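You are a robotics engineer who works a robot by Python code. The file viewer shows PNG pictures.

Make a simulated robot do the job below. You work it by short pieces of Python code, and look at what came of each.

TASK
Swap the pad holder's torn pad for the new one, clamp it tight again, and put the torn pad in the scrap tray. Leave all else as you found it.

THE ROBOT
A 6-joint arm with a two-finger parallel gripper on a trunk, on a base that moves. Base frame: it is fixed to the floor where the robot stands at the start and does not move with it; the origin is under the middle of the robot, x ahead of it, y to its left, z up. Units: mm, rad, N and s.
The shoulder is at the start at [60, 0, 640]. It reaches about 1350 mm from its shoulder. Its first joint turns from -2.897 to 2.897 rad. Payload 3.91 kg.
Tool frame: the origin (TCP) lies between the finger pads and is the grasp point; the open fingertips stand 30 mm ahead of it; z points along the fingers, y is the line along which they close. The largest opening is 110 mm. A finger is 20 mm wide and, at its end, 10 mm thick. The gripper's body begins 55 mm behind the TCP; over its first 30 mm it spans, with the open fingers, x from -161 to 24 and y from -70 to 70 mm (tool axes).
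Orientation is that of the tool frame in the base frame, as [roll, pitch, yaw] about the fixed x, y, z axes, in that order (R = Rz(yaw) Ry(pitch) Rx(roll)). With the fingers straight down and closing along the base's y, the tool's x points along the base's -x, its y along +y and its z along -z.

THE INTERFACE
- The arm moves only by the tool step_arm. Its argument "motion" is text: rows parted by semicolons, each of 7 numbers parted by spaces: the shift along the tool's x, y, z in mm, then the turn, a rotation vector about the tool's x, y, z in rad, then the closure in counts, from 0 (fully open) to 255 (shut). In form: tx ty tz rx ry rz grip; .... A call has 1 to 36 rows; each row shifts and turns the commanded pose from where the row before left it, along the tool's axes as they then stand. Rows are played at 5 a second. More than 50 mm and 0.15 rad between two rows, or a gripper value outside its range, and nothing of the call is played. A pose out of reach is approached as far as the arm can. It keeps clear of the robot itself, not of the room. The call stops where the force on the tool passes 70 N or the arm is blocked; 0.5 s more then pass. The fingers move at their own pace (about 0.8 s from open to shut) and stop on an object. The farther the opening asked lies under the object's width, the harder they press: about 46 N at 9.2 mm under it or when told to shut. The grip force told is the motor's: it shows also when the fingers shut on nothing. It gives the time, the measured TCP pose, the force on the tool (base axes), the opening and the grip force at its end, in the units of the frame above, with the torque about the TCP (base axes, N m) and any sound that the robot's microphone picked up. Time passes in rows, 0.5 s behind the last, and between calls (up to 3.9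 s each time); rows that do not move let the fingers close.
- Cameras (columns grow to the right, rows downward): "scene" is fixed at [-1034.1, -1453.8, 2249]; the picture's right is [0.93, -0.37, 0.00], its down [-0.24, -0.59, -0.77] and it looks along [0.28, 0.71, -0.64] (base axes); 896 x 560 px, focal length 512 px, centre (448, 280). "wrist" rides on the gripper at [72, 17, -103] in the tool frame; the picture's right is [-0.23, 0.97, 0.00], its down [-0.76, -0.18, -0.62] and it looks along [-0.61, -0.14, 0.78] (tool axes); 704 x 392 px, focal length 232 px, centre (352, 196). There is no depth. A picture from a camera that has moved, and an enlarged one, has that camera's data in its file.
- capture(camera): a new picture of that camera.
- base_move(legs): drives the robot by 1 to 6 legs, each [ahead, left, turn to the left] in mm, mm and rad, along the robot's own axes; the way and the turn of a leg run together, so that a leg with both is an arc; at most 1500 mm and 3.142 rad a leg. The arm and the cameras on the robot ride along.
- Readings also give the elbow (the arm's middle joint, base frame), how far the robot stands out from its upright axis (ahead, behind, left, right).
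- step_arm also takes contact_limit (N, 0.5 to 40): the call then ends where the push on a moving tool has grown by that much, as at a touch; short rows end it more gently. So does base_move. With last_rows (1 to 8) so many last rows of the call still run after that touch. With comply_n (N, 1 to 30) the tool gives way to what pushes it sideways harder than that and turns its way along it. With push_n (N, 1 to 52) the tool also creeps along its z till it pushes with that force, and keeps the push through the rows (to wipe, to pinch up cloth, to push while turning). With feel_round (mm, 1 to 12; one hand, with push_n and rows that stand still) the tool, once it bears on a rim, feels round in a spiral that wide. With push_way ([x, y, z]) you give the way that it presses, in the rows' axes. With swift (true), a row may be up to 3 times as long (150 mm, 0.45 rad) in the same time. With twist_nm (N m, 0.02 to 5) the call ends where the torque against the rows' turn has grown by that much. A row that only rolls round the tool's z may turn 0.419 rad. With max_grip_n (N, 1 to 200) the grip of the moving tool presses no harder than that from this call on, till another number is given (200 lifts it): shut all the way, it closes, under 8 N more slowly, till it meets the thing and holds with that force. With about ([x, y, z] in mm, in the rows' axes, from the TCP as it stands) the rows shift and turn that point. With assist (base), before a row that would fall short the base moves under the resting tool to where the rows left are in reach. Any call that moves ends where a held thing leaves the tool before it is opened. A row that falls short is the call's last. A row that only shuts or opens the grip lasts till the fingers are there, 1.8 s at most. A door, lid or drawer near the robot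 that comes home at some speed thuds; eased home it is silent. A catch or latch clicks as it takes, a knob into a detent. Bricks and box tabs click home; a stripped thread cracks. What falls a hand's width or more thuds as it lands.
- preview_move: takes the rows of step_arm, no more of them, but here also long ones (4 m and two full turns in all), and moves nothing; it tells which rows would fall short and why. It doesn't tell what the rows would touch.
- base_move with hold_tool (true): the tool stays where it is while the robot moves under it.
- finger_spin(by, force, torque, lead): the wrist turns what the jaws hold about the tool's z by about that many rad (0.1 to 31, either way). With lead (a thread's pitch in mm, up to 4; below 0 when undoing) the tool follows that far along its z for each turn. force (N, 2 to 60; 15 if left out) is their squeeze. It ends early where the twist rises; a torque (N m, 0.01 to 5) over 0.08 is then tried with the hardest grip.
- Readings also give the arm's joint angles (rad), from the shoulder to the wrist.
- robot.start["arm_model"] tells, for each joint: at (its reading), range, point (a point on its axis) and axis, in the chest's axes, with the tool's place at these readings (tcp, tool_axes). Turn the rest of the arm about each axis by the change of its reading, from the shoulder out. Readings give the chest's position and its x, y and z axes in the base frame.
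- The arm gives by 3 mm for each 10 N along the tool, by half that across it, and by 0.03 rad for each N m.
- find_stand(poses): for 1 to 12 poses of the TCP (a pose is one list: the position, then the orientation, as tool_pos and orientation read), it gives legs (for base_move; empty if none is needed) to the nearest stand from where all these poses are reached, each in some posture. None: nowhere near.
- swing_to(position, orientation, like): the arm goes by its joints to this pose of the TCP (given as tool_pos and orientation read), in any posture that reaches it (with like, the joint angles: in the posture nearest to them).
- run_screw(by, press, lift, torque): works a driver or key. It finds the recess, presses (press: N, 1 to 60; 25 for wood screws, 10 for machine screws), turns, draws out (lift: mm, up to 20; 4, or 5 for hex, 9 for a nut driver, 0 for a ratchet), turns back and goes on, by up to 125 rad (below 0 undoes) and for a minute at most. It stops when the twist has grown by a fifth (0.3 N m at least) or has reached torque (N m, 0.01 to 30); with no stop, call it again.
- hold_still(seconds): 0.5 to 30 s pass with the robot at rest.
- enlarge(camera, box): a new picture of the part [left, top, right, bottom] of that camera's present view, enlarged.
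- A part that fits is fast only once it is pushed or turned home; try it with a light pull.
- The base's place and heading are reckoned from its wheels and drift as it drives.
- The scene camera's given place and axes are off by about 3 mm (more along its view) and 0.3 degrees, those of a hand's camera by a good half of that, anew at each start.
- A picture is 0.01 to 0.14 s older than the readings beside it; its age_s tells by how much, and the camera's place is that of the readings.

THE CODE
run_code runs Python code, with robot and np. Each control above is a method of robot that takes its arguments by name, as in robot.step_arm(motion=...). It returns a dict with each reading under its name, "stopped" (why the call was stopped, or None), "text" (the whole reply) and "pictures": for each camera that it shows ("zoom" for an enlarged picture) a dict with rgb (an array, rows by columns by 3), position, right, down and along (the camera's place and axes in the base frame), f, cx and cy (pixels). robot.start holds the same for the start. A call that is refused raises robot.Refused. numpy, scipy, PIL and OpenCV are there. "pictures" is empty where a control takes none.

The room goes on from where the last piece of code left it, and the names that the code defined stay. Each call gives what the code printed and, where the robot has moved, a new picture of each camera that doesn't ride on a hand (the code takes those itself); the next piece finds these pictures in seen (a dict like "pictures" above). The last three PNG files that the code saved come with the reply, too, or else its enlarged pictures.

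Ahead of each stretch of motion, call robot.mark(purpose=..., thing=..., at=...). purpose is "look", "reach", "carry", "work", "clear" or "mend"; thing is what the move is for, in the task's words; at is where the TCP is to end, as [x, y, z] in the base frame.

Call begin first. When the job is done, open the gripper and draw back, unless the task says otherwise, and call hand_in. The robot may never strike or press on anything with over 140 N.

Request:
begin()

```text
The code runs in /workdir/runs/start0.
clock: 0.0
tool_pos: [-11.0, -593.4, 1118.9]
orientation: [-3.14, -0.004, -3.141]
force: [0.2, 0.2, 0.2]
torque: [-0.02, 0.02, 0.0]
width: 110.0
finger_force: 0.0
joint angles: [1.691, 0.012, 0.0, 1.473, 0.0, 1.653, -1.691]
elbow: [56.5, -53.5, 1232.4]
robot x, y, heading: [2.9, -2.4, 0.001]
stands out: [305.0, 305.0, 305.0, 664.0]
chest position: [60.2, -1.5, 639.9]
chest axes: [[1.0, 0.0, -0.0007], [0.0, 1.0, 0.0021], [0.0007, -0.0021, 1.0]]
at 0 s; pictures: scene
```

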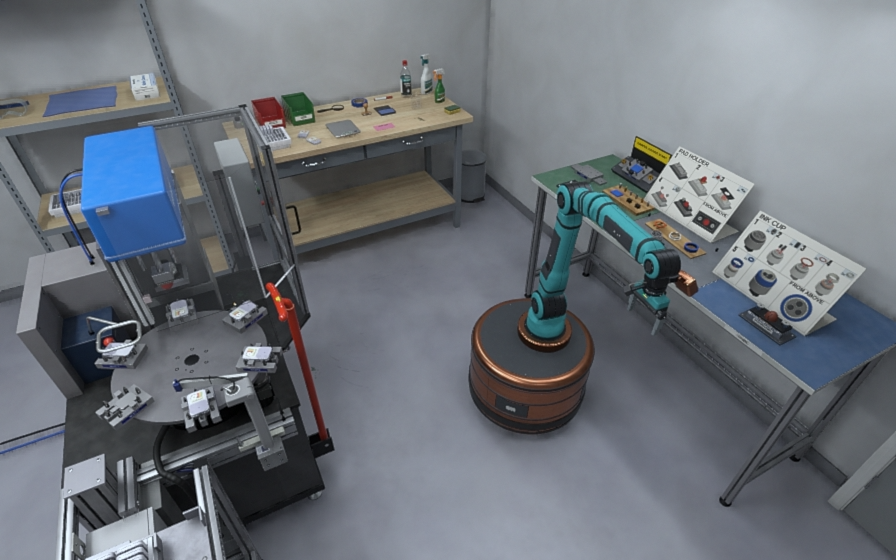

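```python
print(robot.start.keys())
print(robot.start['arm_model'])
for k,v in robot.start['pictures']['scene'].items():
    if k!='rgb': print(k,v)
from PIL import Image
def sv(p,name):
    Image.fromarray(p['rgb']).save(name)
r=robot.enlarge(camera='scene',box=[560,120,780,260]); sv(r['pictures']['zoom'],'a.png'); print(r['text'])
r=robot.enlarge(camera='scene',box=[635,135,765,245]); sv(r['pictures']['zoom'],'b.png')
r=robot.enlarge(camera='scene',box=[690,200,880,360]); sv(r['pictures']['zoom'],'c.png')
```

```text
dict_keys(['stopped', 'text', 'clock', 'tool_pos', 'orientation', 'force', 'torque', 'width', 'finger_force', 'joint angles', 'elbow', 'robot x, y, heading', 'stands out', 'chest position', 'chest axes', 'pictures', 'arm_model'])
{'at': [1.69105, 0.01257, 0.0, 1.47358, -0.00052, 1.65213, -1.69053], 'range': [[-2.86234, 2.86234], [-1.46608, 2.05949], [0.0, 0.0], [0.03491, 2.56563], [-2.86234, 2.86234], [-2.00713, 2.00713], [-3.00197, 3.00197]], 'point': [[-0.3, 1.0, -149.4], [-0.4, 1.3, 0.6], [-0.8, -0.5, 178.4], [-7.3, -50.7, 592.8], [-27.8, -219.9, 654.1], [-72.3, -587.9, 686.3], [-72.3, -588.3, 616.3]], 'axis': [[0.0007, -0.0021, -1.0], [0.9928, -0.1199, 0.0009], [0.0, 0.0, 0.0], [0.9928, -0.1199, 0.0009], [-0.1195, -0.9891, 0.0865], [0.9928, -0.1199, 0.0003], [-0.0003, -0.0053, -1.0]], 'slides': [False, False, False, False, False, False, False], 'tcp': [-72.3, -589.0, 481.3], 'tool_axes': [[-1.0, 0.0005, 0.0003], [0.0005, 1.0, -0.0053], [-0.0003, -0.0053, -1.0]]}
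position [-1034.1 -1453.8  2249. ]
right [ 0.9286 -0.371   0.    ]
down [-0.2376 -0.5946 -0.7681]
along [ 0.285   0.7133 -0.6403]
f 512.5
cx 448.0
cy 280.0
age_s 0.056
4.00 times; it has an f, cx and cy of its own
at 0 s; pictures: a.png, b.png, c.png
```

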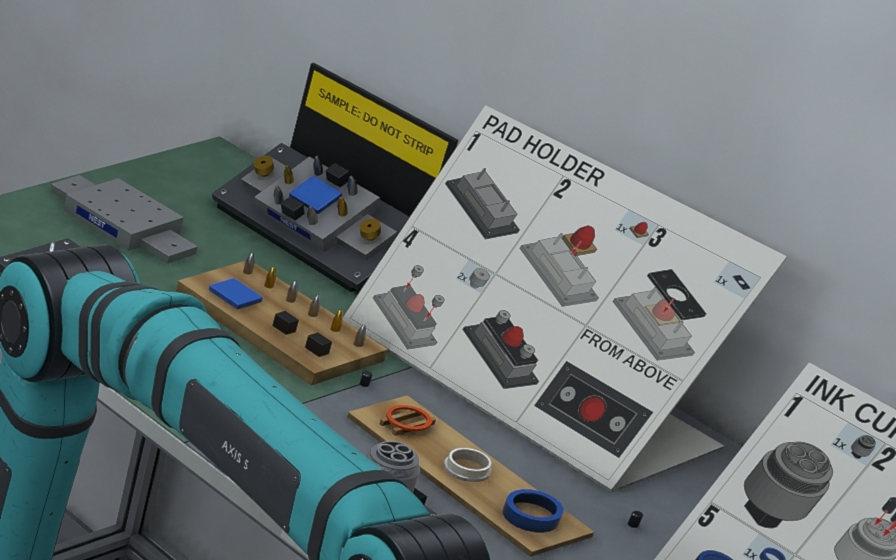

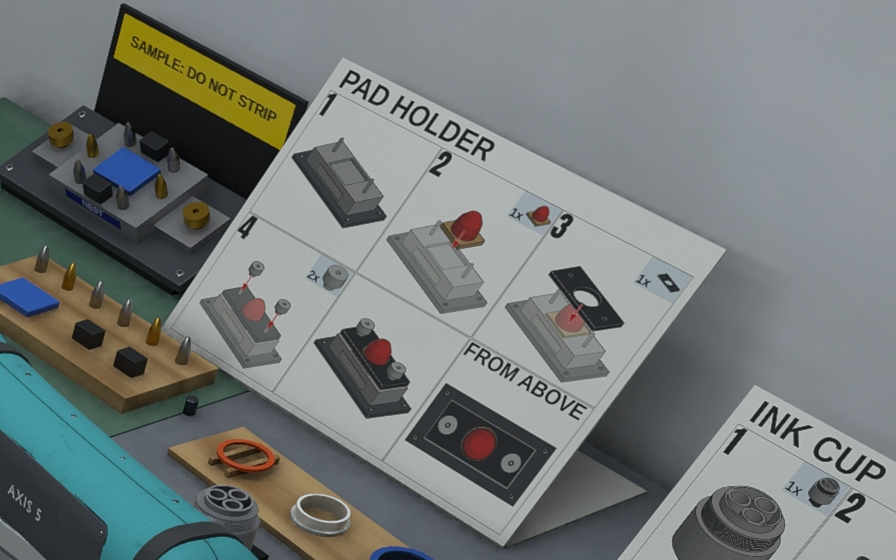

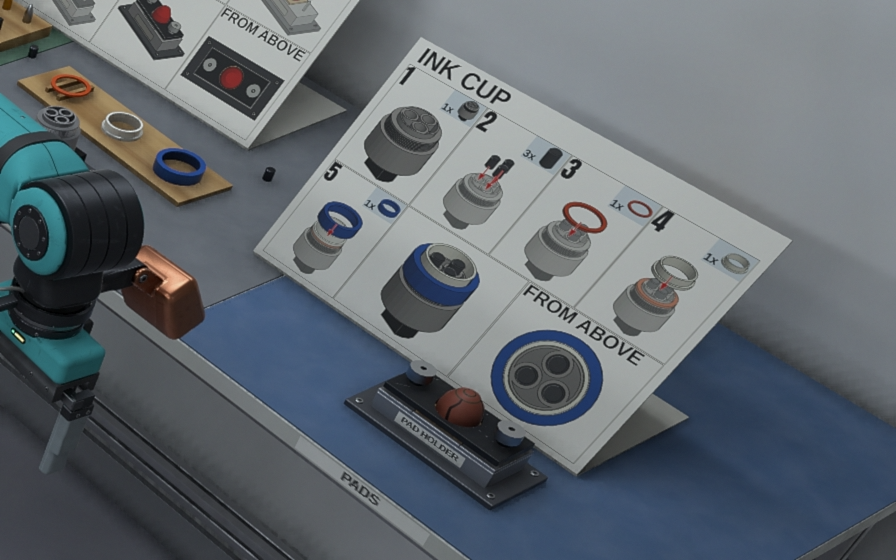

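```python
r=robot.enlarge(camera='scene',box=[730,295,810,350]); sv(r['pictures']['zoom'],'a.png'); print(r['text']); zh=r['pictures']['zoom']
r=robot.enlarge(camera='scene',box=[235,80,365,170]); sv(r['pictures']['zoom'],'b.png')
r=robot.enlarge(camera='scene',box=[340,45,480,145]); sv(r['pictures']['zoom'],'c.png')
```

```text
10.18 times; it has an f, cx and cy of its own
at 0 s; pictures: a.png, b.png, c.png
```

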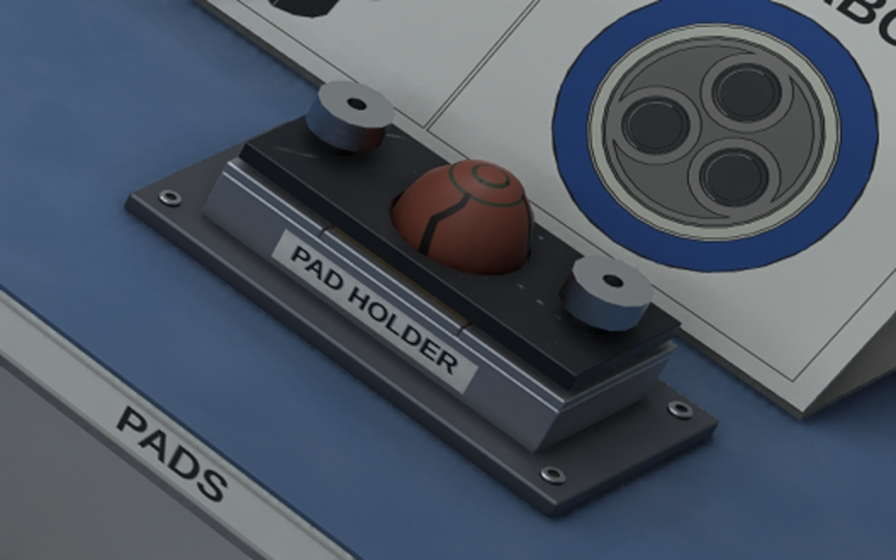

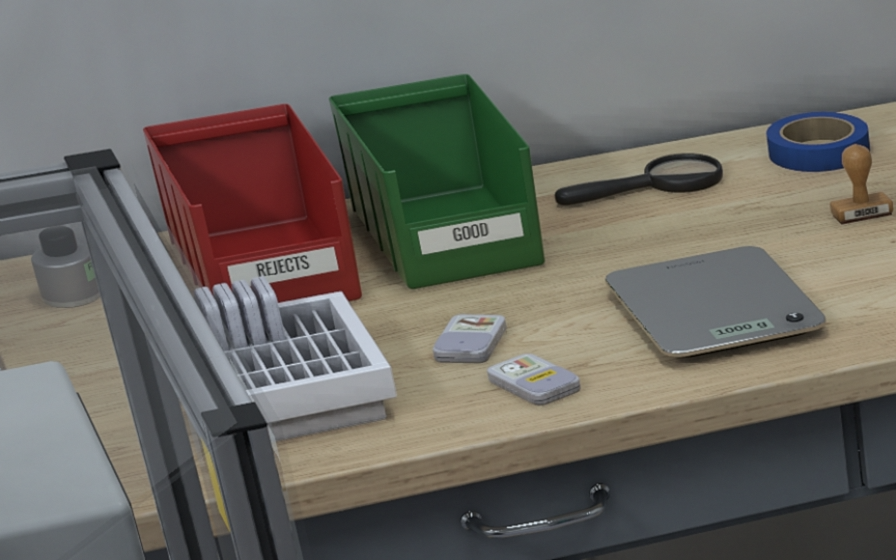

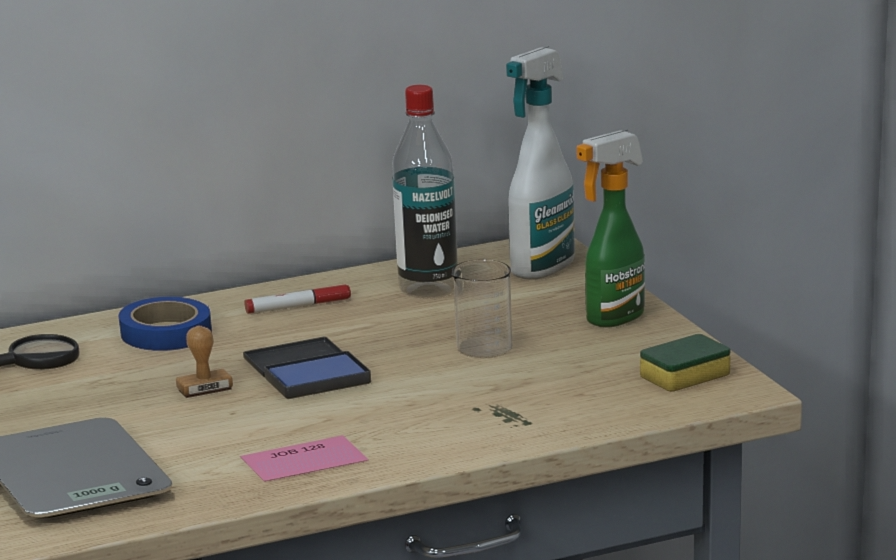

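```python
r=robot.enlarge(camera='scene',box=[60,270,300,440]); sv(r['pictures']['zoom'],'a.png')
r=robot.enlarge(camera='scene',box=[0,50,240,240]); sv(r['pictures']['zoom'],'b.png')
r=robot.capture(camera='wrist'); sv(r['pictures']['wrist'],'c.png'); w0=r['pictures']['wrist']
print({k:v for k,v in w0.items() if k!='rgb'})
```

```text
{'position': array([ -82.8, -575.7, 1220.5]), 'right': array([ 0.2291,  0.9734, -0.0023]), 'down': array([ 0.762 , -0.1778,  0.6227]), 'along': array([ 0.6057, -0.1444, -0.7824]), 'f': 232.0, 'cx': 352.0, 'cy': 196.0, 'age_s': 0.051}
at 0 s; pictures: a.png, b.png, c.png
```

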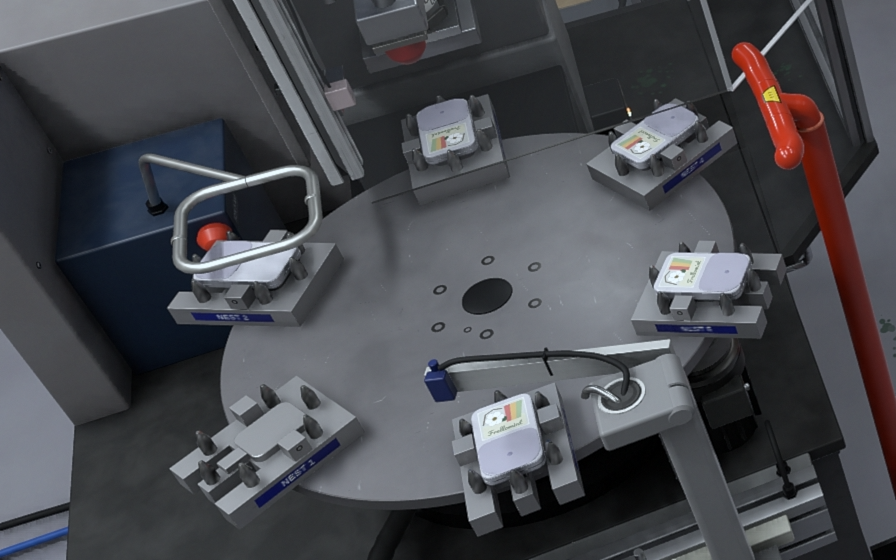

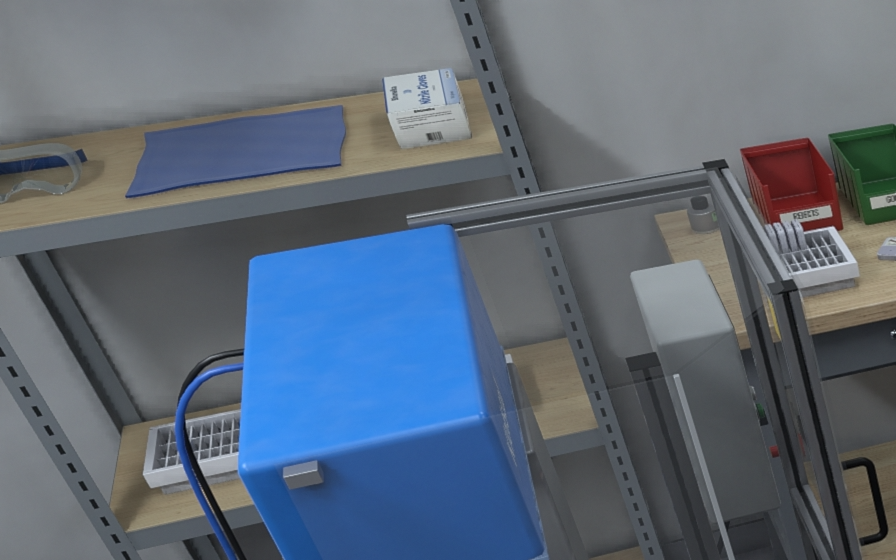

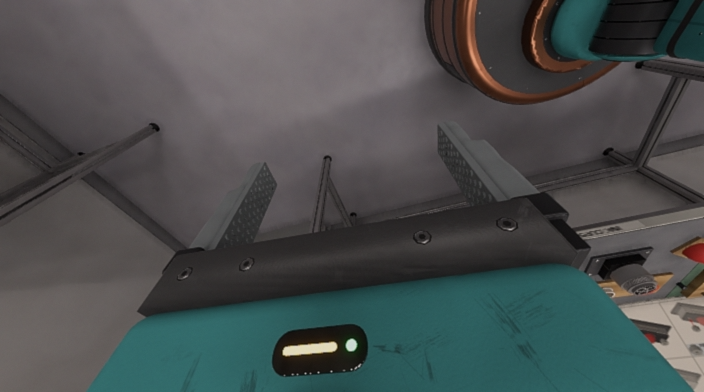

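```python
r=robot.enlarge(camera='wrist',box=[564,200,704,320]); sv(r['pictures']['zoom'],'a.png'); zw=r['pictures']['zoom']
r=robot.enlarge(camera='scene',box=[520,140,660,240]); sv(r['pictures']['zoom'],'b.png')
r=robot.enlarge(camera='scene',box=[600,190,740,290]); sv(r['pictures']['zoom'],'c.png')
```

```text
at 0 s; pictures: a.png, b.png, c.png
```

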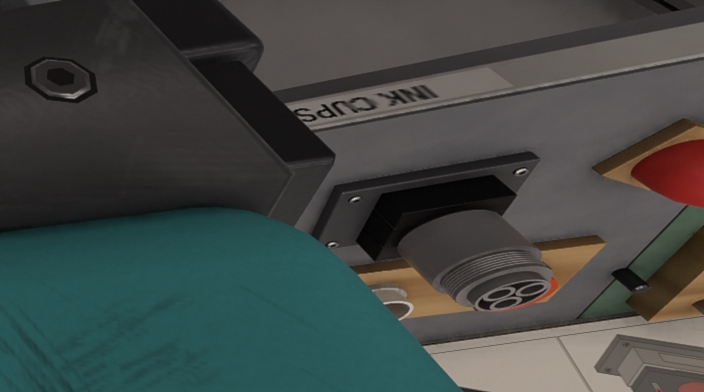

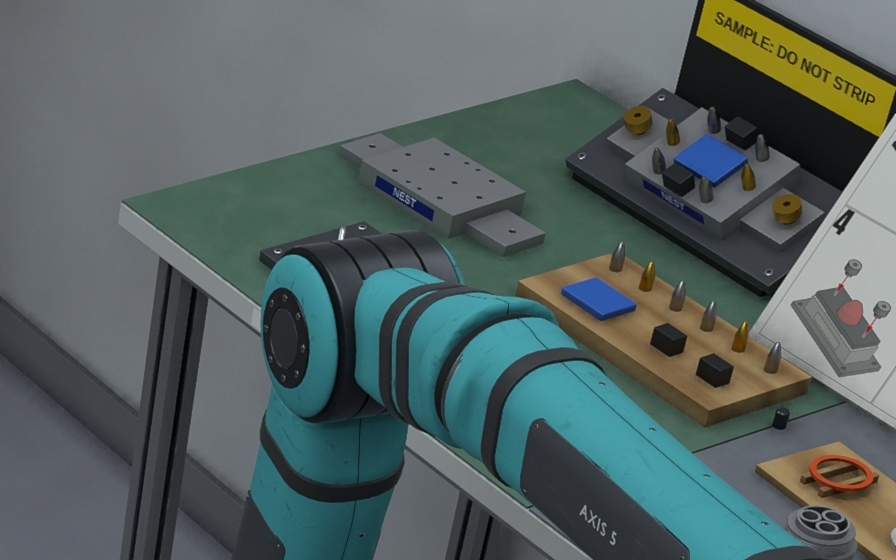

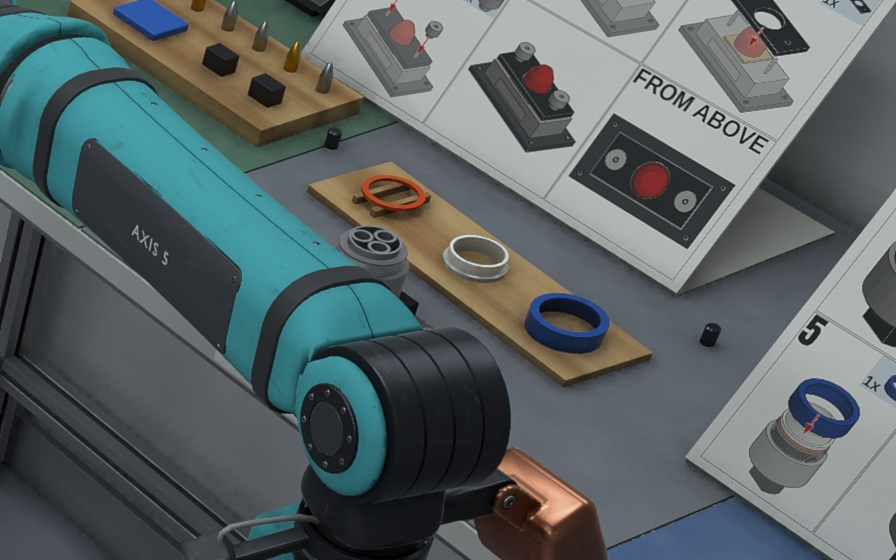

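```python
from scipy.spatial.transform import Rotation as Rot
np.set_printoptions(precision=2,suppress=True)
def ray(p,u,v):
    d=np.array(p['along'])+np.array(p['right'])*(u-p['cx'])/p['f']+np.array(p['down'])*(v-p['cy'])/p['f']
    return np.array(p['position'],float), d/np.linalg.norm(d)
def onz(p,u,v,z):
    o,d=ray(p,u,v); return o+d*(z-o[2])/d[2]
def proj(p,X):
    d=np.array(X,float)-np.array(p['position'])
    zc=d@np.array(p['along'])
    return np.array([p['cx']+p['f']*(d@np.array(p['right']))/zc, p['cy']+p['f']*(d@np.array(p['down']))/zc])
def tri(obs):
    A=np.zeros((3,3));b=np.zeros(3)
    for p,u,v in obs:
        o,d=ray(p,u,v);M=np.eye(3)-np.outer(d,d);A+=M;b+=M@o
    X=np.linalg.solve(A,b)
    return X,[float(np.linalg.norm(np.cross(X-ray(p,u,v)[0],ray(p,u,v)[1]))) for p,u,v in obs]
def zoom(cam,box,name=None):
    p=robot.enlarge(camera=cam,box=[int(b) for b in box])['pictures']['zoom']
    if name: sv(p,name)
    return p
S0=robot.start['pictures']['scene']
z1=zoom('scene',[600,190,740,290])
print('cup top',tri([(z1,374,240),(zw,513,295)]))
print('magnet',tri([(z1,333,138),(zw,631,279)]))
print('board corner',tri([(z1,308,186),(zw,601,236)]))
print('foot',onz(S0,725,503,0), onz(w0,155,128,0))
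zoom('scene',[700,360,896,520],'a.png');
zoom('scene',[560,230,800,430],'b.png');
```

```text
cup top (array([533.88, -49.35, 947.47]), [5.416500928830517, 5.4165009288303985])
magnet (array([697.8 , 176.98, 871.21]), [4.946740271101022, 4.946740271100795])
board corner (array([641.12, 135.65, 860.14]), [4.571883150937819, 4.571883150938028])
foot [ 543.32 -867.49    0.  ] [  155.25 -1740.27     0.  ]
at 0 s; pictures: a.png, b.png
```

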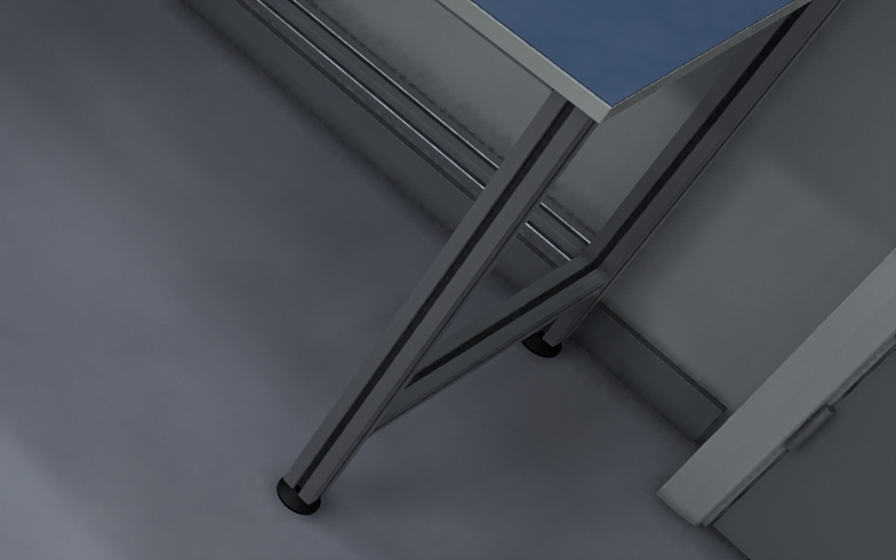

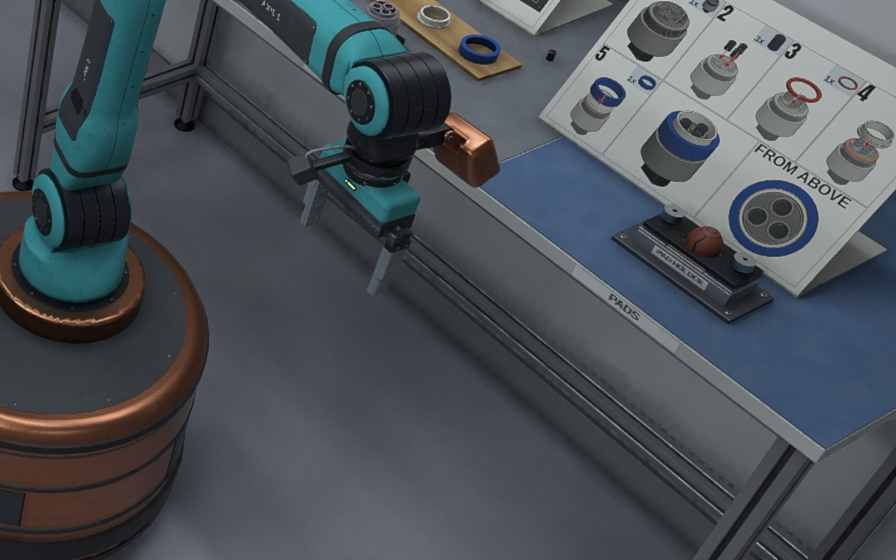

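```python
zc=zoom('scene',[690,200,880,360])
for z in (850,860):
    print('z',z)
    print(' bench corner',onz(S0,814,391,z),onz(S0,532,176,z))
    for n,(u,v) in dict(FL=(125,207),FR=(555,518),BR=(717,434)).items(): print(' base',n,onz(zh,u,v,z))
    print(' card',onz(zc,254,251,z),onz(zc,578,474,z),'foot back',onz(zc,688,417,z))
    print(' newpad',onz(zw,594,170,z),onz(zw,686,119,z))
for z in (1000,1030,1060,1090,1120):
    print(z,onz(zc,421,38,z),onz(zc,792,240,z))
for z in (900,910,920,930,940):
    print(z,onz(zh,356,103,z),onz(zh,613,281,z),onz(zh,490,176,z))
```

```text
z 850
 bench corner [ 521.05 -899.57  850.  ] [367.74 779.   850.  ]
 base FL [ 569.37 -521.09  850.  ]
 base FR [ 588.09 -703.83  850.  ]
 base BR [ 678.56 -694.81  850.  ]
 card [ 677.56 -269.79  850.  ] [ 718.87 -698.64  850.  ] foot back [ 909.17 -679.99  850.  ]
 newpad [561.42  94.37 850.  ] [508.45 123.82 850.  ]
z 860
 bench corner [ 509.94 -903.53  860.  ] [357.72 763.04 860.  ]
 base FL [ 557.9  -527.76  860.  ]
 base FR [ 576.49 -709.19  860.  ]
 base BR [ 666.32 -700.24  860.  ]
 card [ 665.32 -278.25  860.  ] [ 706.34 -704.04  860.  ] foot back [ 895.28 -685.52  860.  ]
 newpad [544.03  76.28 860.  ] [492.49 104.94 860.  ]
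1000 [1020.59 -133.16 1000.  ] [1066.71 -604.46 1000.  ]
1030 [ 971.24 -164.88 1030.  ] [1016.25 -624.86 1030.  ]
1060 [ 921.89 -196.6  1060.  ] [ 965.79 -645.26 1060.  ]
1090 [ 872.54 -228.32 1090.  ] [ 915.33 -665.66 1090.  ]
1120 [ 823.18 -260.04 1120.  ] [ 864.87 -686.06 1120.  ]
900 [ 638.19 -543.22  900.  ] [ 648.06 -650.96  900.  ] [ 652.3  -592.38  900.  ]
910 [ 625.8  -549.97  910.  ] [ 635.59 -656.91  910.  ] [ 639.8  -598.77  910.  ]
920 [ 613.4  -556.72  920.  ] [ 623.12 -662.87  920.  ] [ 627.3  -605.15  920.  ]
930 [ 601.   -563.47  930.  ] [ 610.65 -668.82  930.  ] [ 614.79 -611.54  930.  ]
940 [ 588.61 -570.22  940.  ] [ 598.18 -674.77  940.  ] [ 602.29 -617.92  940.  ]
at 0 s; pictures: 017_zoom.png
```

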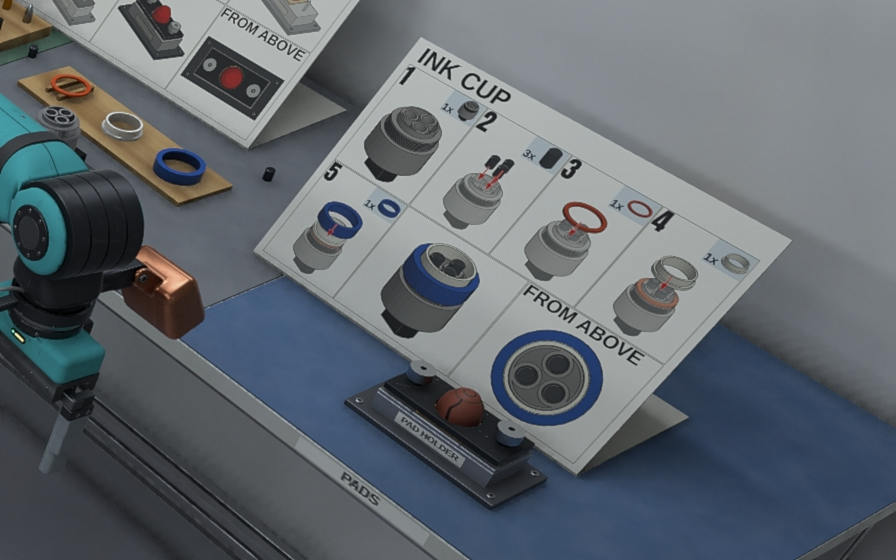

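```python
R0=np.diag([-1.,1,-1])
def Rth(th): return R0@Rot.from_rotvec([0,0,th]).as_matrix()
state={'r':robot.start,'g':0}
def pose(r=None):
    r=r or state['r']
    return np.array(r['tool_pos'],float),Rot.from_euler('xyz',r['orientation']).as_matrix()
def theta(R):
    M=R0.T@R; t=np.arctan2(M[1,0]-M[0,1],M[0,0]+M[1,1])
    return t if t>-1.5 else t+2*np.pi
def cnt(w): return int(np.clip(round(255*(1-w/110)),0,255))
def rows_from(poses,grips,start=None):
    p,R=start or pose(); out=[]
    for (q,Q),g in zip(poses,grips):
        t=R.T@(q-p); w=Rot.from_matrix(R.T@Q).as_rotvec()
        out.append('%.3f %.3f %.3f %.5f %.5f %.5f %d'%(*t,*w,g)); p,R=q,Q
    return '; '.join(out)
def rep(r):
    state['r']=r; p,R=pose(r)
    print('t=%.1f pos'%r['clock'],p,'th %.3f'%theta(R),'zax',np.round(R[:,2]*1000,0)[:2],'F',r['force'],'T',r['torque'],'w',r['width'],'ff',r['finger_force'],'stop:',r['stopped'])
    known=('clock','tool_pos','orientation','force','torque','width','finger_force','joint angles','elbow','robot x','stands out','chest')
    for l in r['text'].split('\n'):
        if not l.startswith(known) and not l.startswith('at '): print('   |',l)
    return r
def line(p1,R1,g=None,v=40,w=0.13,n=None,start=None):
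    p0,Ra=start or pose(); p1=np.array(p1,float)
    rv=Rot.from_matrix(Ra.T@R1).as_rotvec()
    m=max(np.linalg.norm(p1-p0)/v,np.linalg.norm(rv)/w)
    if n is None:
        n=int(np.ceil(m))+ (2 if m>2 else (1 if m>0.7 else 0))
        n=max(n,1)
    sp=np.array([min(1,(i+1)/3,(n-i)/3) for i in range(n)]) if n>=5 else np.ones(n)
    s=np.cumsum(sp)/sp.sum()
    g0=state['g']; g=g0 if g is None else g
    return [(p0+(p1-p0)*k,Ra@Rot.from_rotvec(rv*k).as_matrix()) for k in s],[int(round(g0+(g-g0)*k)) for k in s]
def move(p1,th=None,g=None,v=40,w=0.13,n=None,R=None,**kw):
    R1=R if R is not None else (Rth(th) if th is not None else pose()[1])
    P,G=line(p1,R1,g,v,w,n)
    r=robot.step_arm(motion=rows_from(P,G),**kw); state['g']=G[-1]
    return rep(r)
views=[]
def snap(name=None):
    r=robot.capture(camera='wrist'); p=r['pictures']['wrist']; p['tool']=pose(); views.append(p)
    if name: sv(p,name)
    return p
robot.mark(purpose='reach',thing='left thumb nut of the pad holder',at=[620,-553,935])
r=move([560,-556,1070],1.476,g=cnt(70))
print(r['pictures'].keys(), r['joint angles'])
v1=snap('a.png')
zoom('scene',[520,140,740,290],'b.png');
```

```text
t=4.7 pos [ 559.5 -555.1 1072.1] th 1.478 zax [6. 3.] F [-0.3, 0.3, -0.5] T [0.03, 0.03, -0.03] w 71.1 ff 0.1 stop: None
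   | joints allow a turn about the tool's z of: [2.269, -3.491]
dict_keys([]) [0.84, 0.262, 0.0, 1.248, 0.007, 1.625, 0.637]
at 5 s; pictures: scene, a.png, b.png
```

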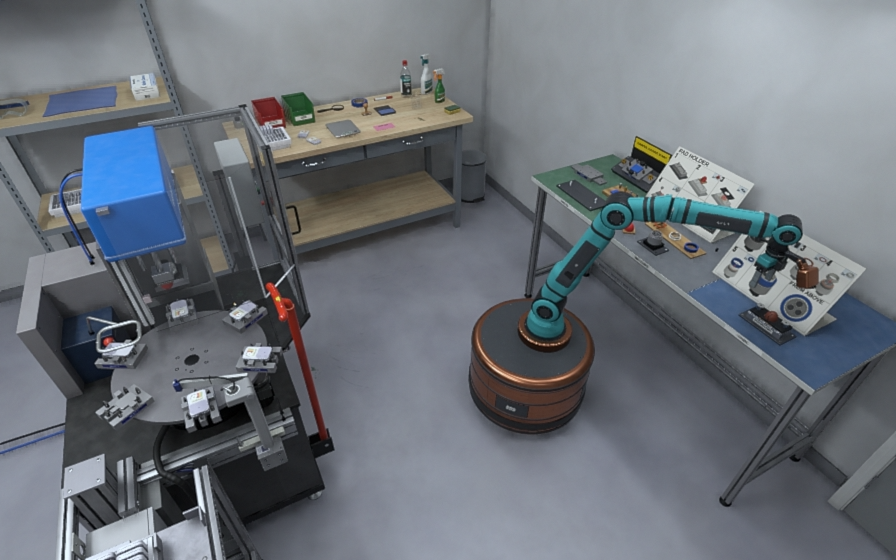

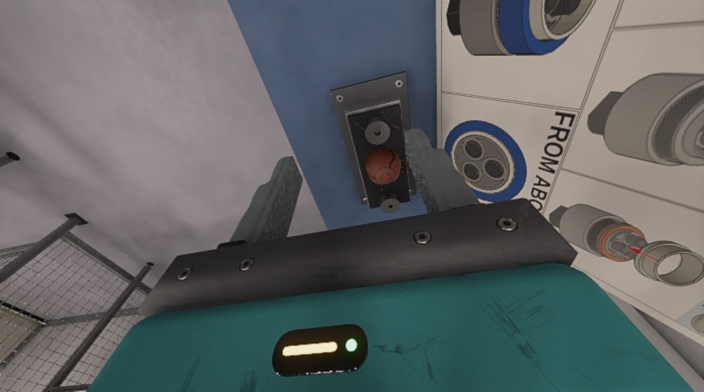

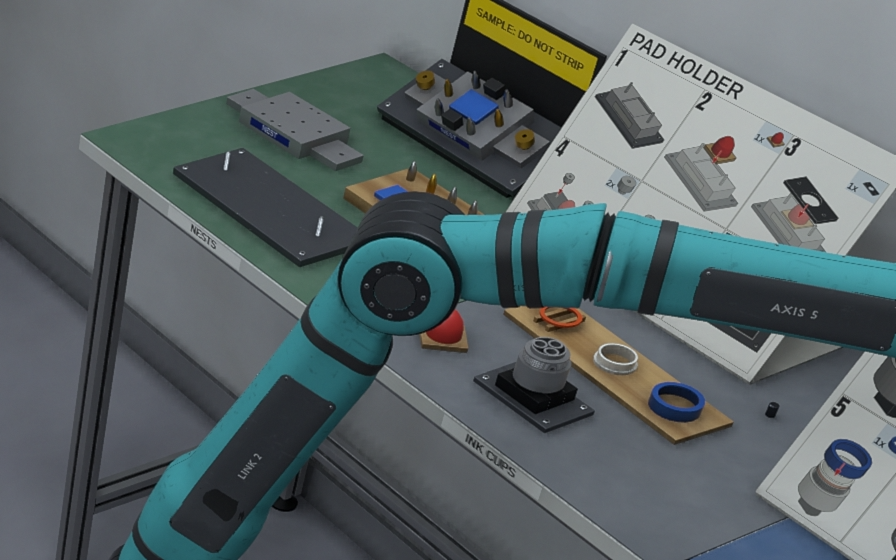

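```python
za=zoom('wrist',[310,65,450,150],'a.png')
zb=zoom('wrist',[315,140,455,220],'b.png')
zs=zoom('scene',[730,215,850,345],'c.png')
for p in (za,zb): print({k:v for k,v in p.items() if k!='rgb'})
```

```text
{'position': array([ 570.2, -482.3, 1174.9]), 'right': array([ 0.99, -0.13,  0.01]), 'down': array([-0.11, -0.78,  0.62]), 'along': array([-0.08, -0.61, -0.78]), 'f': 1069.7, 'cx': 222.9, 'cy': 604.1, 'age_s': 0.026}
{'position': array([ 570.2, -482.3, 1174.9]), 'right': array([ 0.99, -0.13,  0.01]), 'down': array([-0.11, -0.78,  0.62]), 'along': array([-0.08, -0.61, -0.78]), 'f': 1136.6, 'cx': 190.3, 'cy': 274.4, 'age_s': 0.026}
at 5 s; pictures: a.png, b.png, c.png
```

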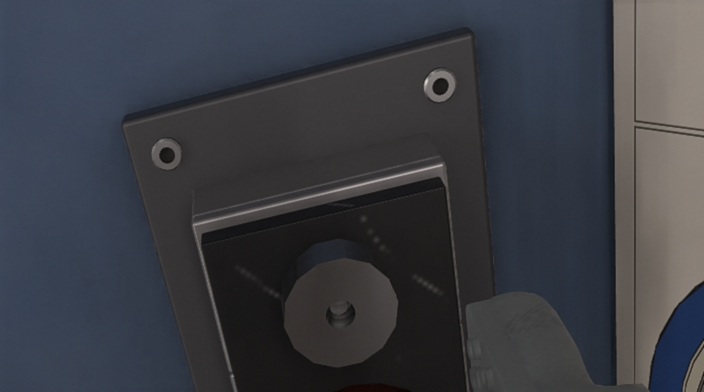

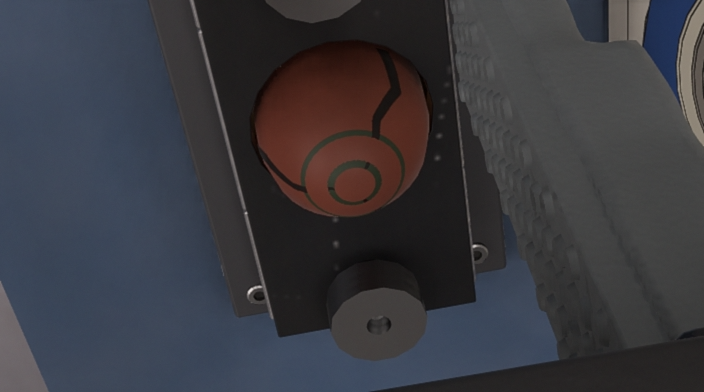

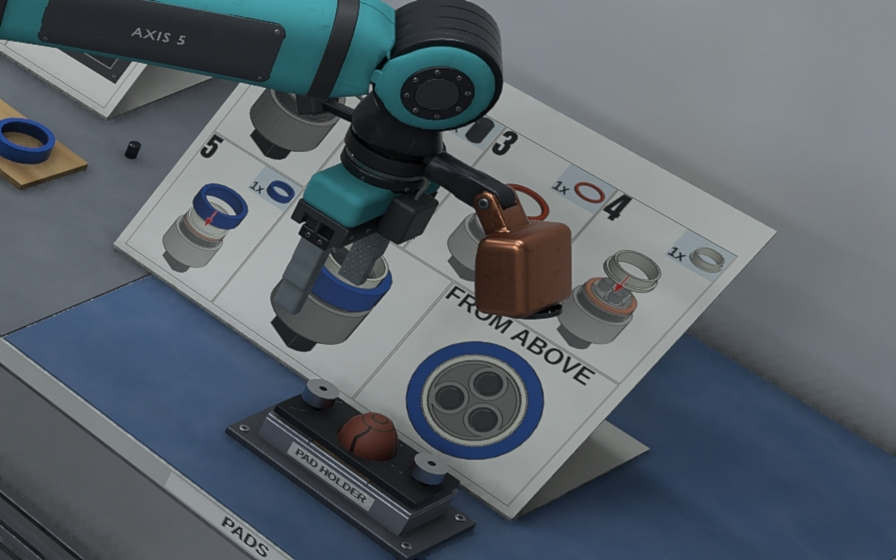

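```python
feat=dict(nutL=[(zh,356,103),(za,340.5,315)],nutR=[(zh,613,281),(zb,378,325)],sFL=[(zh,170,197),(za,166.5,154)],sFR=[(zh,553,475),(zb,258,295)],sBR=[(zh,680,409),(zb,477,253)],
pFL=[(zh,245,143),(za,202,243)],pFR=[(zh,573,374),(zb,279,336)],pBR=[(zh,682,324),(zb,475,302)],top=[(zh,491,176),(zb,354,183)])
for k,o in feat.items(): print(k,*tri(o))
print(onz(za,284,318,918),onz(za,398,305,918))
print(onz(za,439,86,860),onz(za,166.5,154,860))
print(onz(za,202,243,897),onz(za,443,187,897),onz(zb,279,336,897),onz(zb,475,302,897))
print(onz(zb,253,130,897),onz(zb,433,112,897))
print(onz(za,613,0,852),onz(za,617,390,852))
```

```text
nutL [ 581.73 -578.34  949.2 ] [4.231106195866381, 4.231106195866569]
nutR [ 592.02 -680.4   948.38] [3.2179964583906457, 3.217996458390534]
sFL [ 544.76 -554.38  892.02] [4.650934866240545, 4.650934866240555]
sFR [ 560.16 -711.93  892.07] [3.5526596653859093, 3.5526596653859386]
sBR [ 629.31 -704.52  892.5 ] [3.4002575074259243, 3.4002575074259074]
pFL [ 552.45 -565.66  927.39] [4.5198319434535295, 4.519831943453531]
pFR [ 565.47 -698.01  928.13] [3.789097205903432, 3.7890972059034445]
pBR [ 621.47 -693.56  928.38] [3.1157092691264725, 3.115709269126661]
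top [ 587.  -629.3  956. ] [3.5167536863343476, 3.516753686334291]
[ 572.33 -594.45  918.  ] [ 601.03 -594.97  918.  ]
[ 621.15 -559.53  860.  ] [ 544.88 -566.85  860.  ]
[ 553.33 -580.13  897.  ] [ 615.92 -574.38  897.  ] [ 567.71 -729.45  897.  ] [ 630.79 -723.86  897.  ]
[ 567.15 -650.9   897.  ] [ 617.76 -652.09  897.  ]
[ 668.69 -546.52  852.  ] [ 680.29 -663.66  852.  ]
at 5 s; pictures: none, as the robot has not moved
```

```python
robot.mark(purpose='reach',thing='left thumb nut of the pad holder',at=[585,-582,965])
r=move([585,-582,1015],2.3,g=cnt(46))
v2=snap('a.png')
print(proj(v2,[585,-582,949]),proj(v2,[594,-683,949]))
```

```text
t=6.9 pos [ 584.9 -584.2 1015.1] th 2.296 zax [-3. -0.] F [-1.0, 0.3, 0.6] T [-0.02, -0.01, 0.01] w 46.0 ff 0.0 stop: None
   | joints allow a turn about the tool's z of: [1.396, -4.363]
[349.82 133.81] [447.13 187.3 ]
at 7 s; pictures: scene, a.png
```

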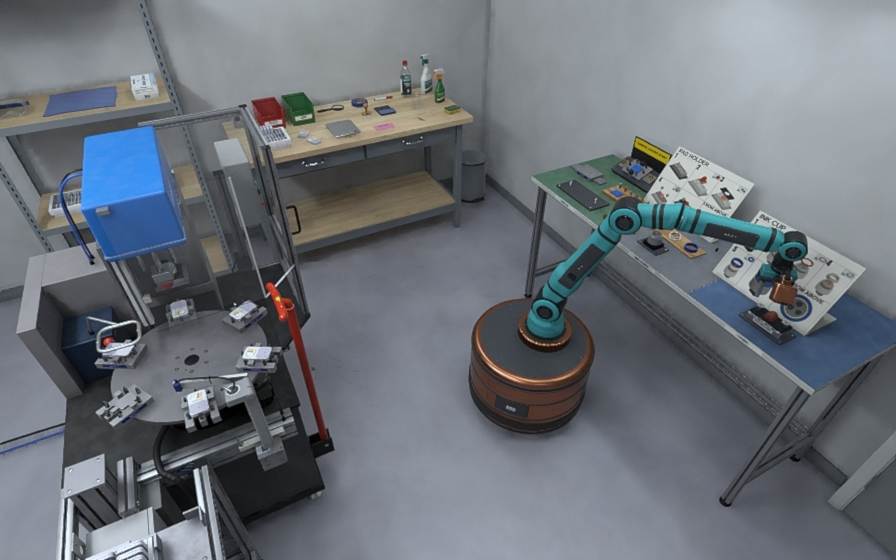

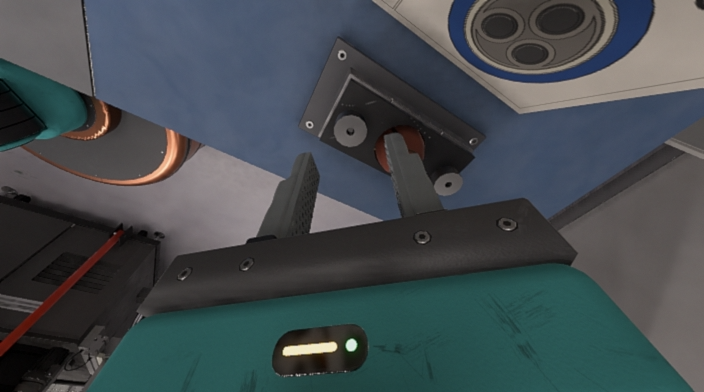

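```python
zc1=zoom('wrist',[280,95,420,175],'a.png')
zc2=zoom('wrist',[380,125,520,205],'b.png')
zc3=zoom('wrist',[280,30,420,110],'c.png')
```

```text
at 7 s; pictures: a.png, b.png, c.png
```

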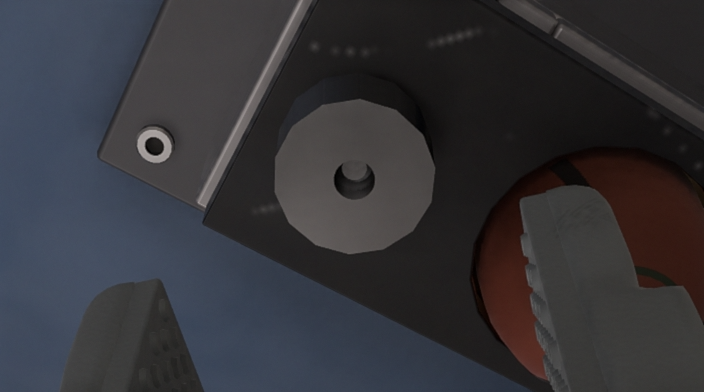

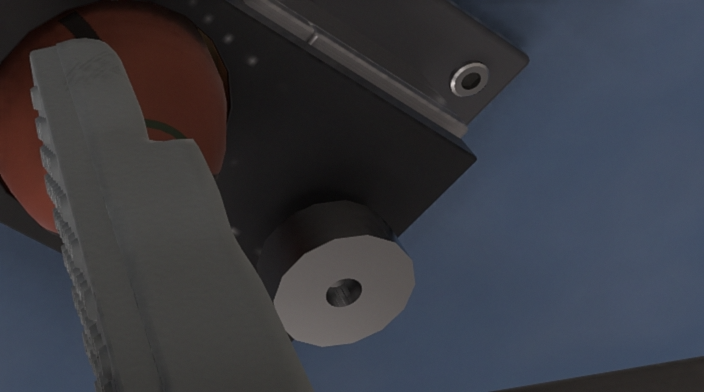

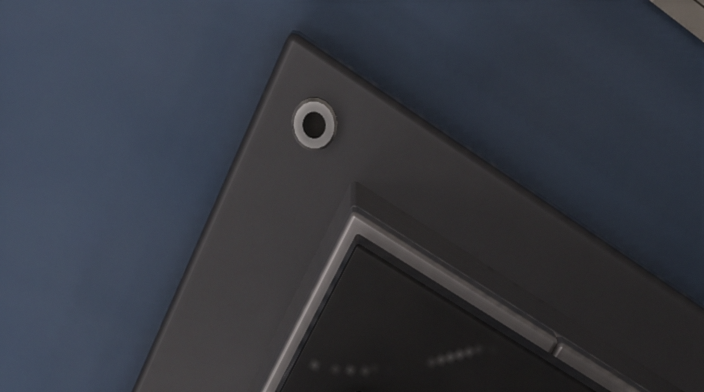

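```python
F=dict(nutL=[(za,340.5,315),(zc1,354.7,179.5)],nutR=[(zb,378,325),(zc2,344,292.5)],sFL=[(za,166.5,154),(zc1,154.5,146)],sBL=[(za,440,86),(zc3,314,125)],sBR=[(zb,477,253),(zc2,471,80)],
pFL=[(za,202,243),(zc1,203,224)],pBL=[(za,443,187),(zc3,359,246)],pBR=[(zb,475,302),(zc2,477,158)])
for k,o in F.items(): print(k,*tri(o))
# fingertips
p,R=v2['tool']
for sx,sy in((10,-23),(10,23),(-10,23),(10,33),(10,-33)):
    print(sx,sy,proj(zc1,p+R@[sx,sy,30]))
print('cam in tool',R.T@(v2['position']-p), R.T@v2['along'])
p1,R1=v1['tool'];print('cam in tool',R1.T@(v1['position']-p1))
zoom('scene',[540,160,680,250],'a.png');
zoom('scene',[730,225,850,345],'b.png');
```

```text
nutL [ 585.07 -582.98  945.16] [0.6562821379349421, 0.6562821379350847]
nutR [ 594.87 -686.85  943.75] [0.6390788894839683, 0.6390788894842307]
sFL [ 547.48 -558.48  889.64] [0.45425583662503555, 0.4542558366250083]
sBL [ 616.75 -551.68  890.39] [0.5026915453440105, 0.5026915453436749]
sBR [ 632.53 -709.07  890.17] [0.3880713181661114, 0.3880713181662125]
pFL [ 555.18 -569.91  925.12] [0.33139947466318975, 0.33139947466302055]
pBL [ 611.7  -564.86  924.24] [0.5464579456919687, 0.5464579456920603]
pBR [ 625.02 -699.76  923.43] [0.856139912329148, 0.8561399123291137]
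10 -23 [172.04 284.15]
10 23 [524.26 208.31]
-10 23 [545.12 343.8 ]
10 33 [605.18 190.89]
10 -33 [ 99.54 299.76]
cam in tool [  73.49   16.99 -102.27] [-0.61 -0.14  0.78]
cam in tool [  71.69   18.11 -102.54]
at 7 s; pictures: a.png, b.png
```

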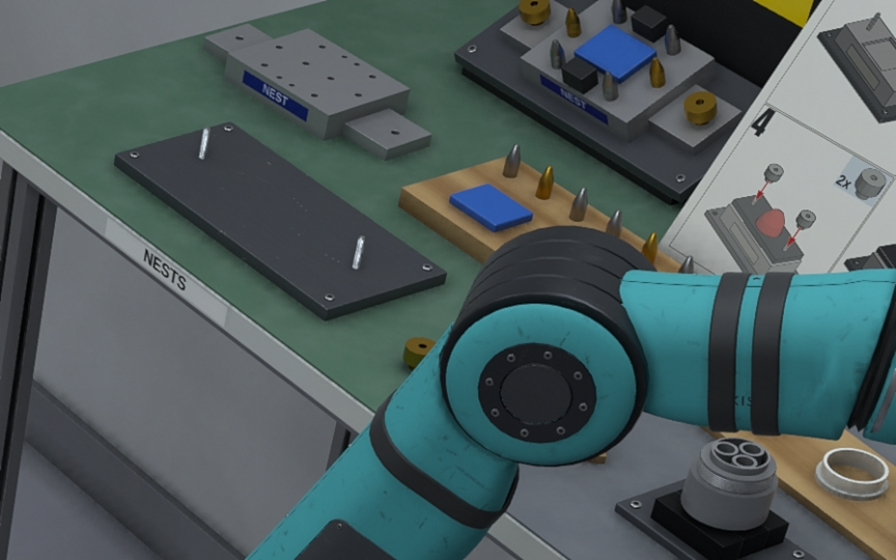

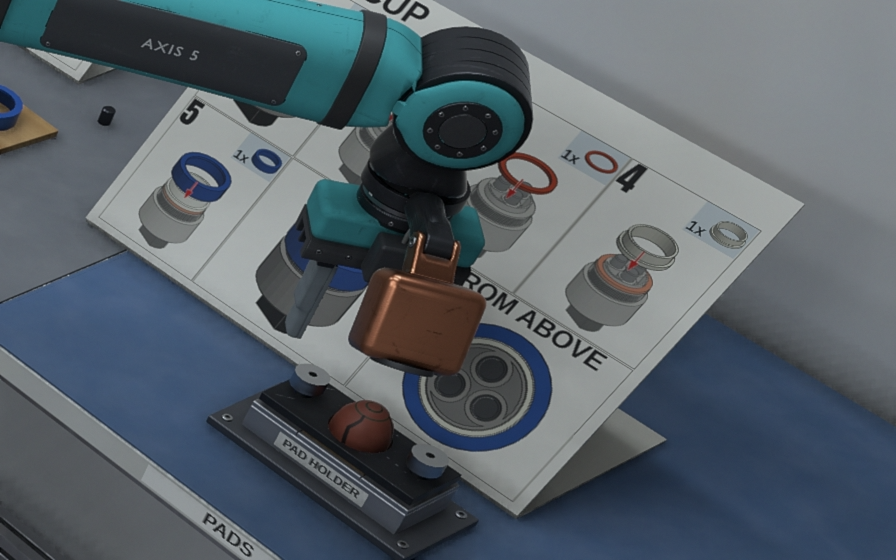

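```python
np.set_printoptions(precision=3,suppress=True)
AM=robot.start['arm_model']
def fk(r):
    q=np.array(r['joint angles']); T=np.eye(4)
    for i in range(7):
        a=np.array(AM['axis'][i],float)
        if not a.any(): continue
        a/=np.linalg.norm(a); Rm=Rot.from_rotvec(a*(q[i]-AM['at'][i])).as_matrix(); c=np.array(AM['point'][i])
        M=np.eye(4);M[:3,:3]=Rm;M[:3,3]=c-Rm@c;T=T@M
    p=T[:3,:3]@np.array(AM['tcp'])+T[:3,3]; R=T[:3,:3]@np.array(AM['tool_axes']).T
    C=np.array(r['chest axes']).T
    return C@p+np.array(r['chest position']),C@R
def camR(v): return np.array([v['right'],v['down'],v['along']]).T
w0['tool']=pose(robot.start)
for v in (w0,v1,v2):
    p,R=v['tool']; print(R.T@(v['position']-p), Rot.from_matrix(R.T@camR(v)).as_rotvec()*1000)
print(fk(state['r'])[0],fk(state['r'])[1][:,2],pose()[0],pose()[1][:,2])
print(state['r']['text'])
r=robot.capture(camera='wrist'); print(r['text']); print(r.keys())
print(r['pictures']['wrist']['position'],v2['position'])
print(robot.preview_move(motion='0 0 10 0 0 0 148'))
```

```text
[  72.195   17.581 -101.34 ] [-479.887 -606.037 1725.293]
[  71.694   18.105 -102.54 ] [-478.698 -601.02  1723.139]
[  73.492   16.989 -102.274] [-481.117 -604.592 1723.689]
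[ 584.067 -581.811 1016.706] [-0.003 -0.004 -1.   ] [ 584.9 -584.2 1015.1] [-0.003 -0.    -1.   ]
clock: 6.9
tool_pos: [584.9, -584.2, 1015.1]
orientation: [-3.14, 0.002, 0.846]
force: [-1.0, 0.3, 0.6]
torque: [-0.02, -0.01, 0.01]
width: 46.0
finger_force: 0.0
joint angles: [0.838, 0.323, 0.0, 1.267, -0.003, 1.548, 1.459]
elbow: [214.3, -170.7, 1185.5]
joints allow a turn about the tool's z of: [1.396, -4.363]
robot x, y, heading: [2.9, -2.4, 0.001]
stands out: [673.0, 305.0, 305.0, 724.0]
chest position: [61.7, -2.1, 639.7]
chest axes: [[1.0, 0.0, -0.0034], [0.0, 1.0, 0.0028], [0.0034, -0.0028, 1.0]]
taken
dict_keys(['stopped', 'text', 'taken', 'pictures'])
[ 646.6 -540.4 1117.2] [ 646.6 -540.4 1117.2]
{'stopped': None, 'text': 'every row is in reach', 'every row is in reach': '', 'pictures': {}}
at 7 s; pictures: scene
```

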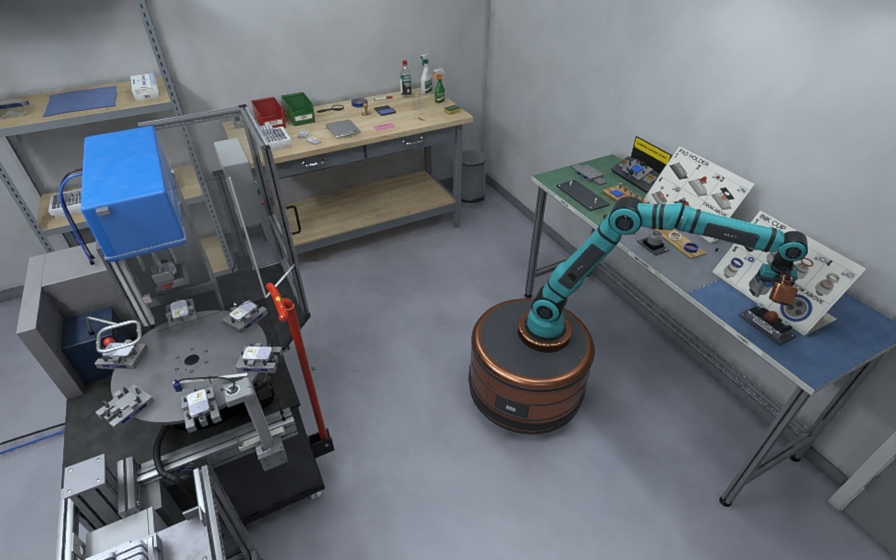

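```python
np.set_printoptions(precision=2,suppress=True)
MP=np.array([72.3,17.3,-102.5]); MR=Rot.from_rotvec([-0.4799,-0.6039,1.7240]).as_matrix()
def tool_from_cam(v):
    R=camR(v)@MR.T; R=Rot.from_matrix(R).as_matrix(); return v['position']-R@MP,R
def in_tool(z,u,v,tz):
    d=MR@np.array([(u-z['cx'])/z['f'],(v-z['cy'])/z['f'],1]); return MP+d*(tz-MP[2])/d[2]
_pose=pose
def pose(r=None):
    if r is None and state.get('fused') is not None and state['fused'][0] is state['r']: return state['fused'][1]
    return _pose(r)
def snap(name=None):
    r=robot.capture(camera='wrist'); p=r['pictures']['wrist']; p['tool']=_pose(state['r']); p['r']=state['r']; views.append(p)
    a,A=p['tool']; b,B=tool_from_cam(p)
    state['fused']=(state['r'],((a+b)/2,Rot.from_matrix([A,B]).mean().as_matrix()))
    if name: sv(p,name)
    return p
snap()
print(pose()[0],pose()[1][:,2]*1000,tool_from_cam(v2)[0],in_tool(zc1,354.7,179.5,70))
print('tips',in_tool(zc1,161,279,30),in_tool(zc1,521,199,30))
print('card',onz(za,613,0,882),onz(za,617,390,882),onz(zc,254,251,885),onz(zc,578,474,885),onz(zc,421,38,1142),onz(zc,792,240,1142))
r=move([585,-583,962],2.3,v=15)
v3=snap('a.png'); zd=zoom('wrist',[280,110,420,190],'b.png'); zoom('scene',[730,270,830,345],'c.png')
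print(pose()[0],tool_from_cam(v3)[0])
```

```text
[ 585.15 -583.71 1015.03] [   -2.87    -0.94 -1000.  ] [ 585.39 -583.22 1014.96] [ 0.77 -0.47 70.  ]
tips [  9.94 -23.91  30.  ] [10.22 23.07 30.  ]
card [ 659.54 -540.55  882.  ] [ 670.06 -646.81  882.  ] [ 634.74 -299.41  885.  ] [ 675.01 -717.53  885.  ] [ 786.99 -283.3  1142.  ] [ 827.86 -701.02 1142.  ]
t=8.5 pos [ 583.9 -580.5  961.5] th 2.304 zax [-5.  0.] F [0.5, 0.4, 0.9] T [0.01, -0.01, -0.02] w 46.0 ff 0.0 stop: None
   | joints allow a turn about the tool's z of: [1.396, -4.363]
[ 584.02 -580.65  961.41] [ 584.15 -580.8   961.33]
at 9 s; pictures: scene, a.png, b.png, c.png
```

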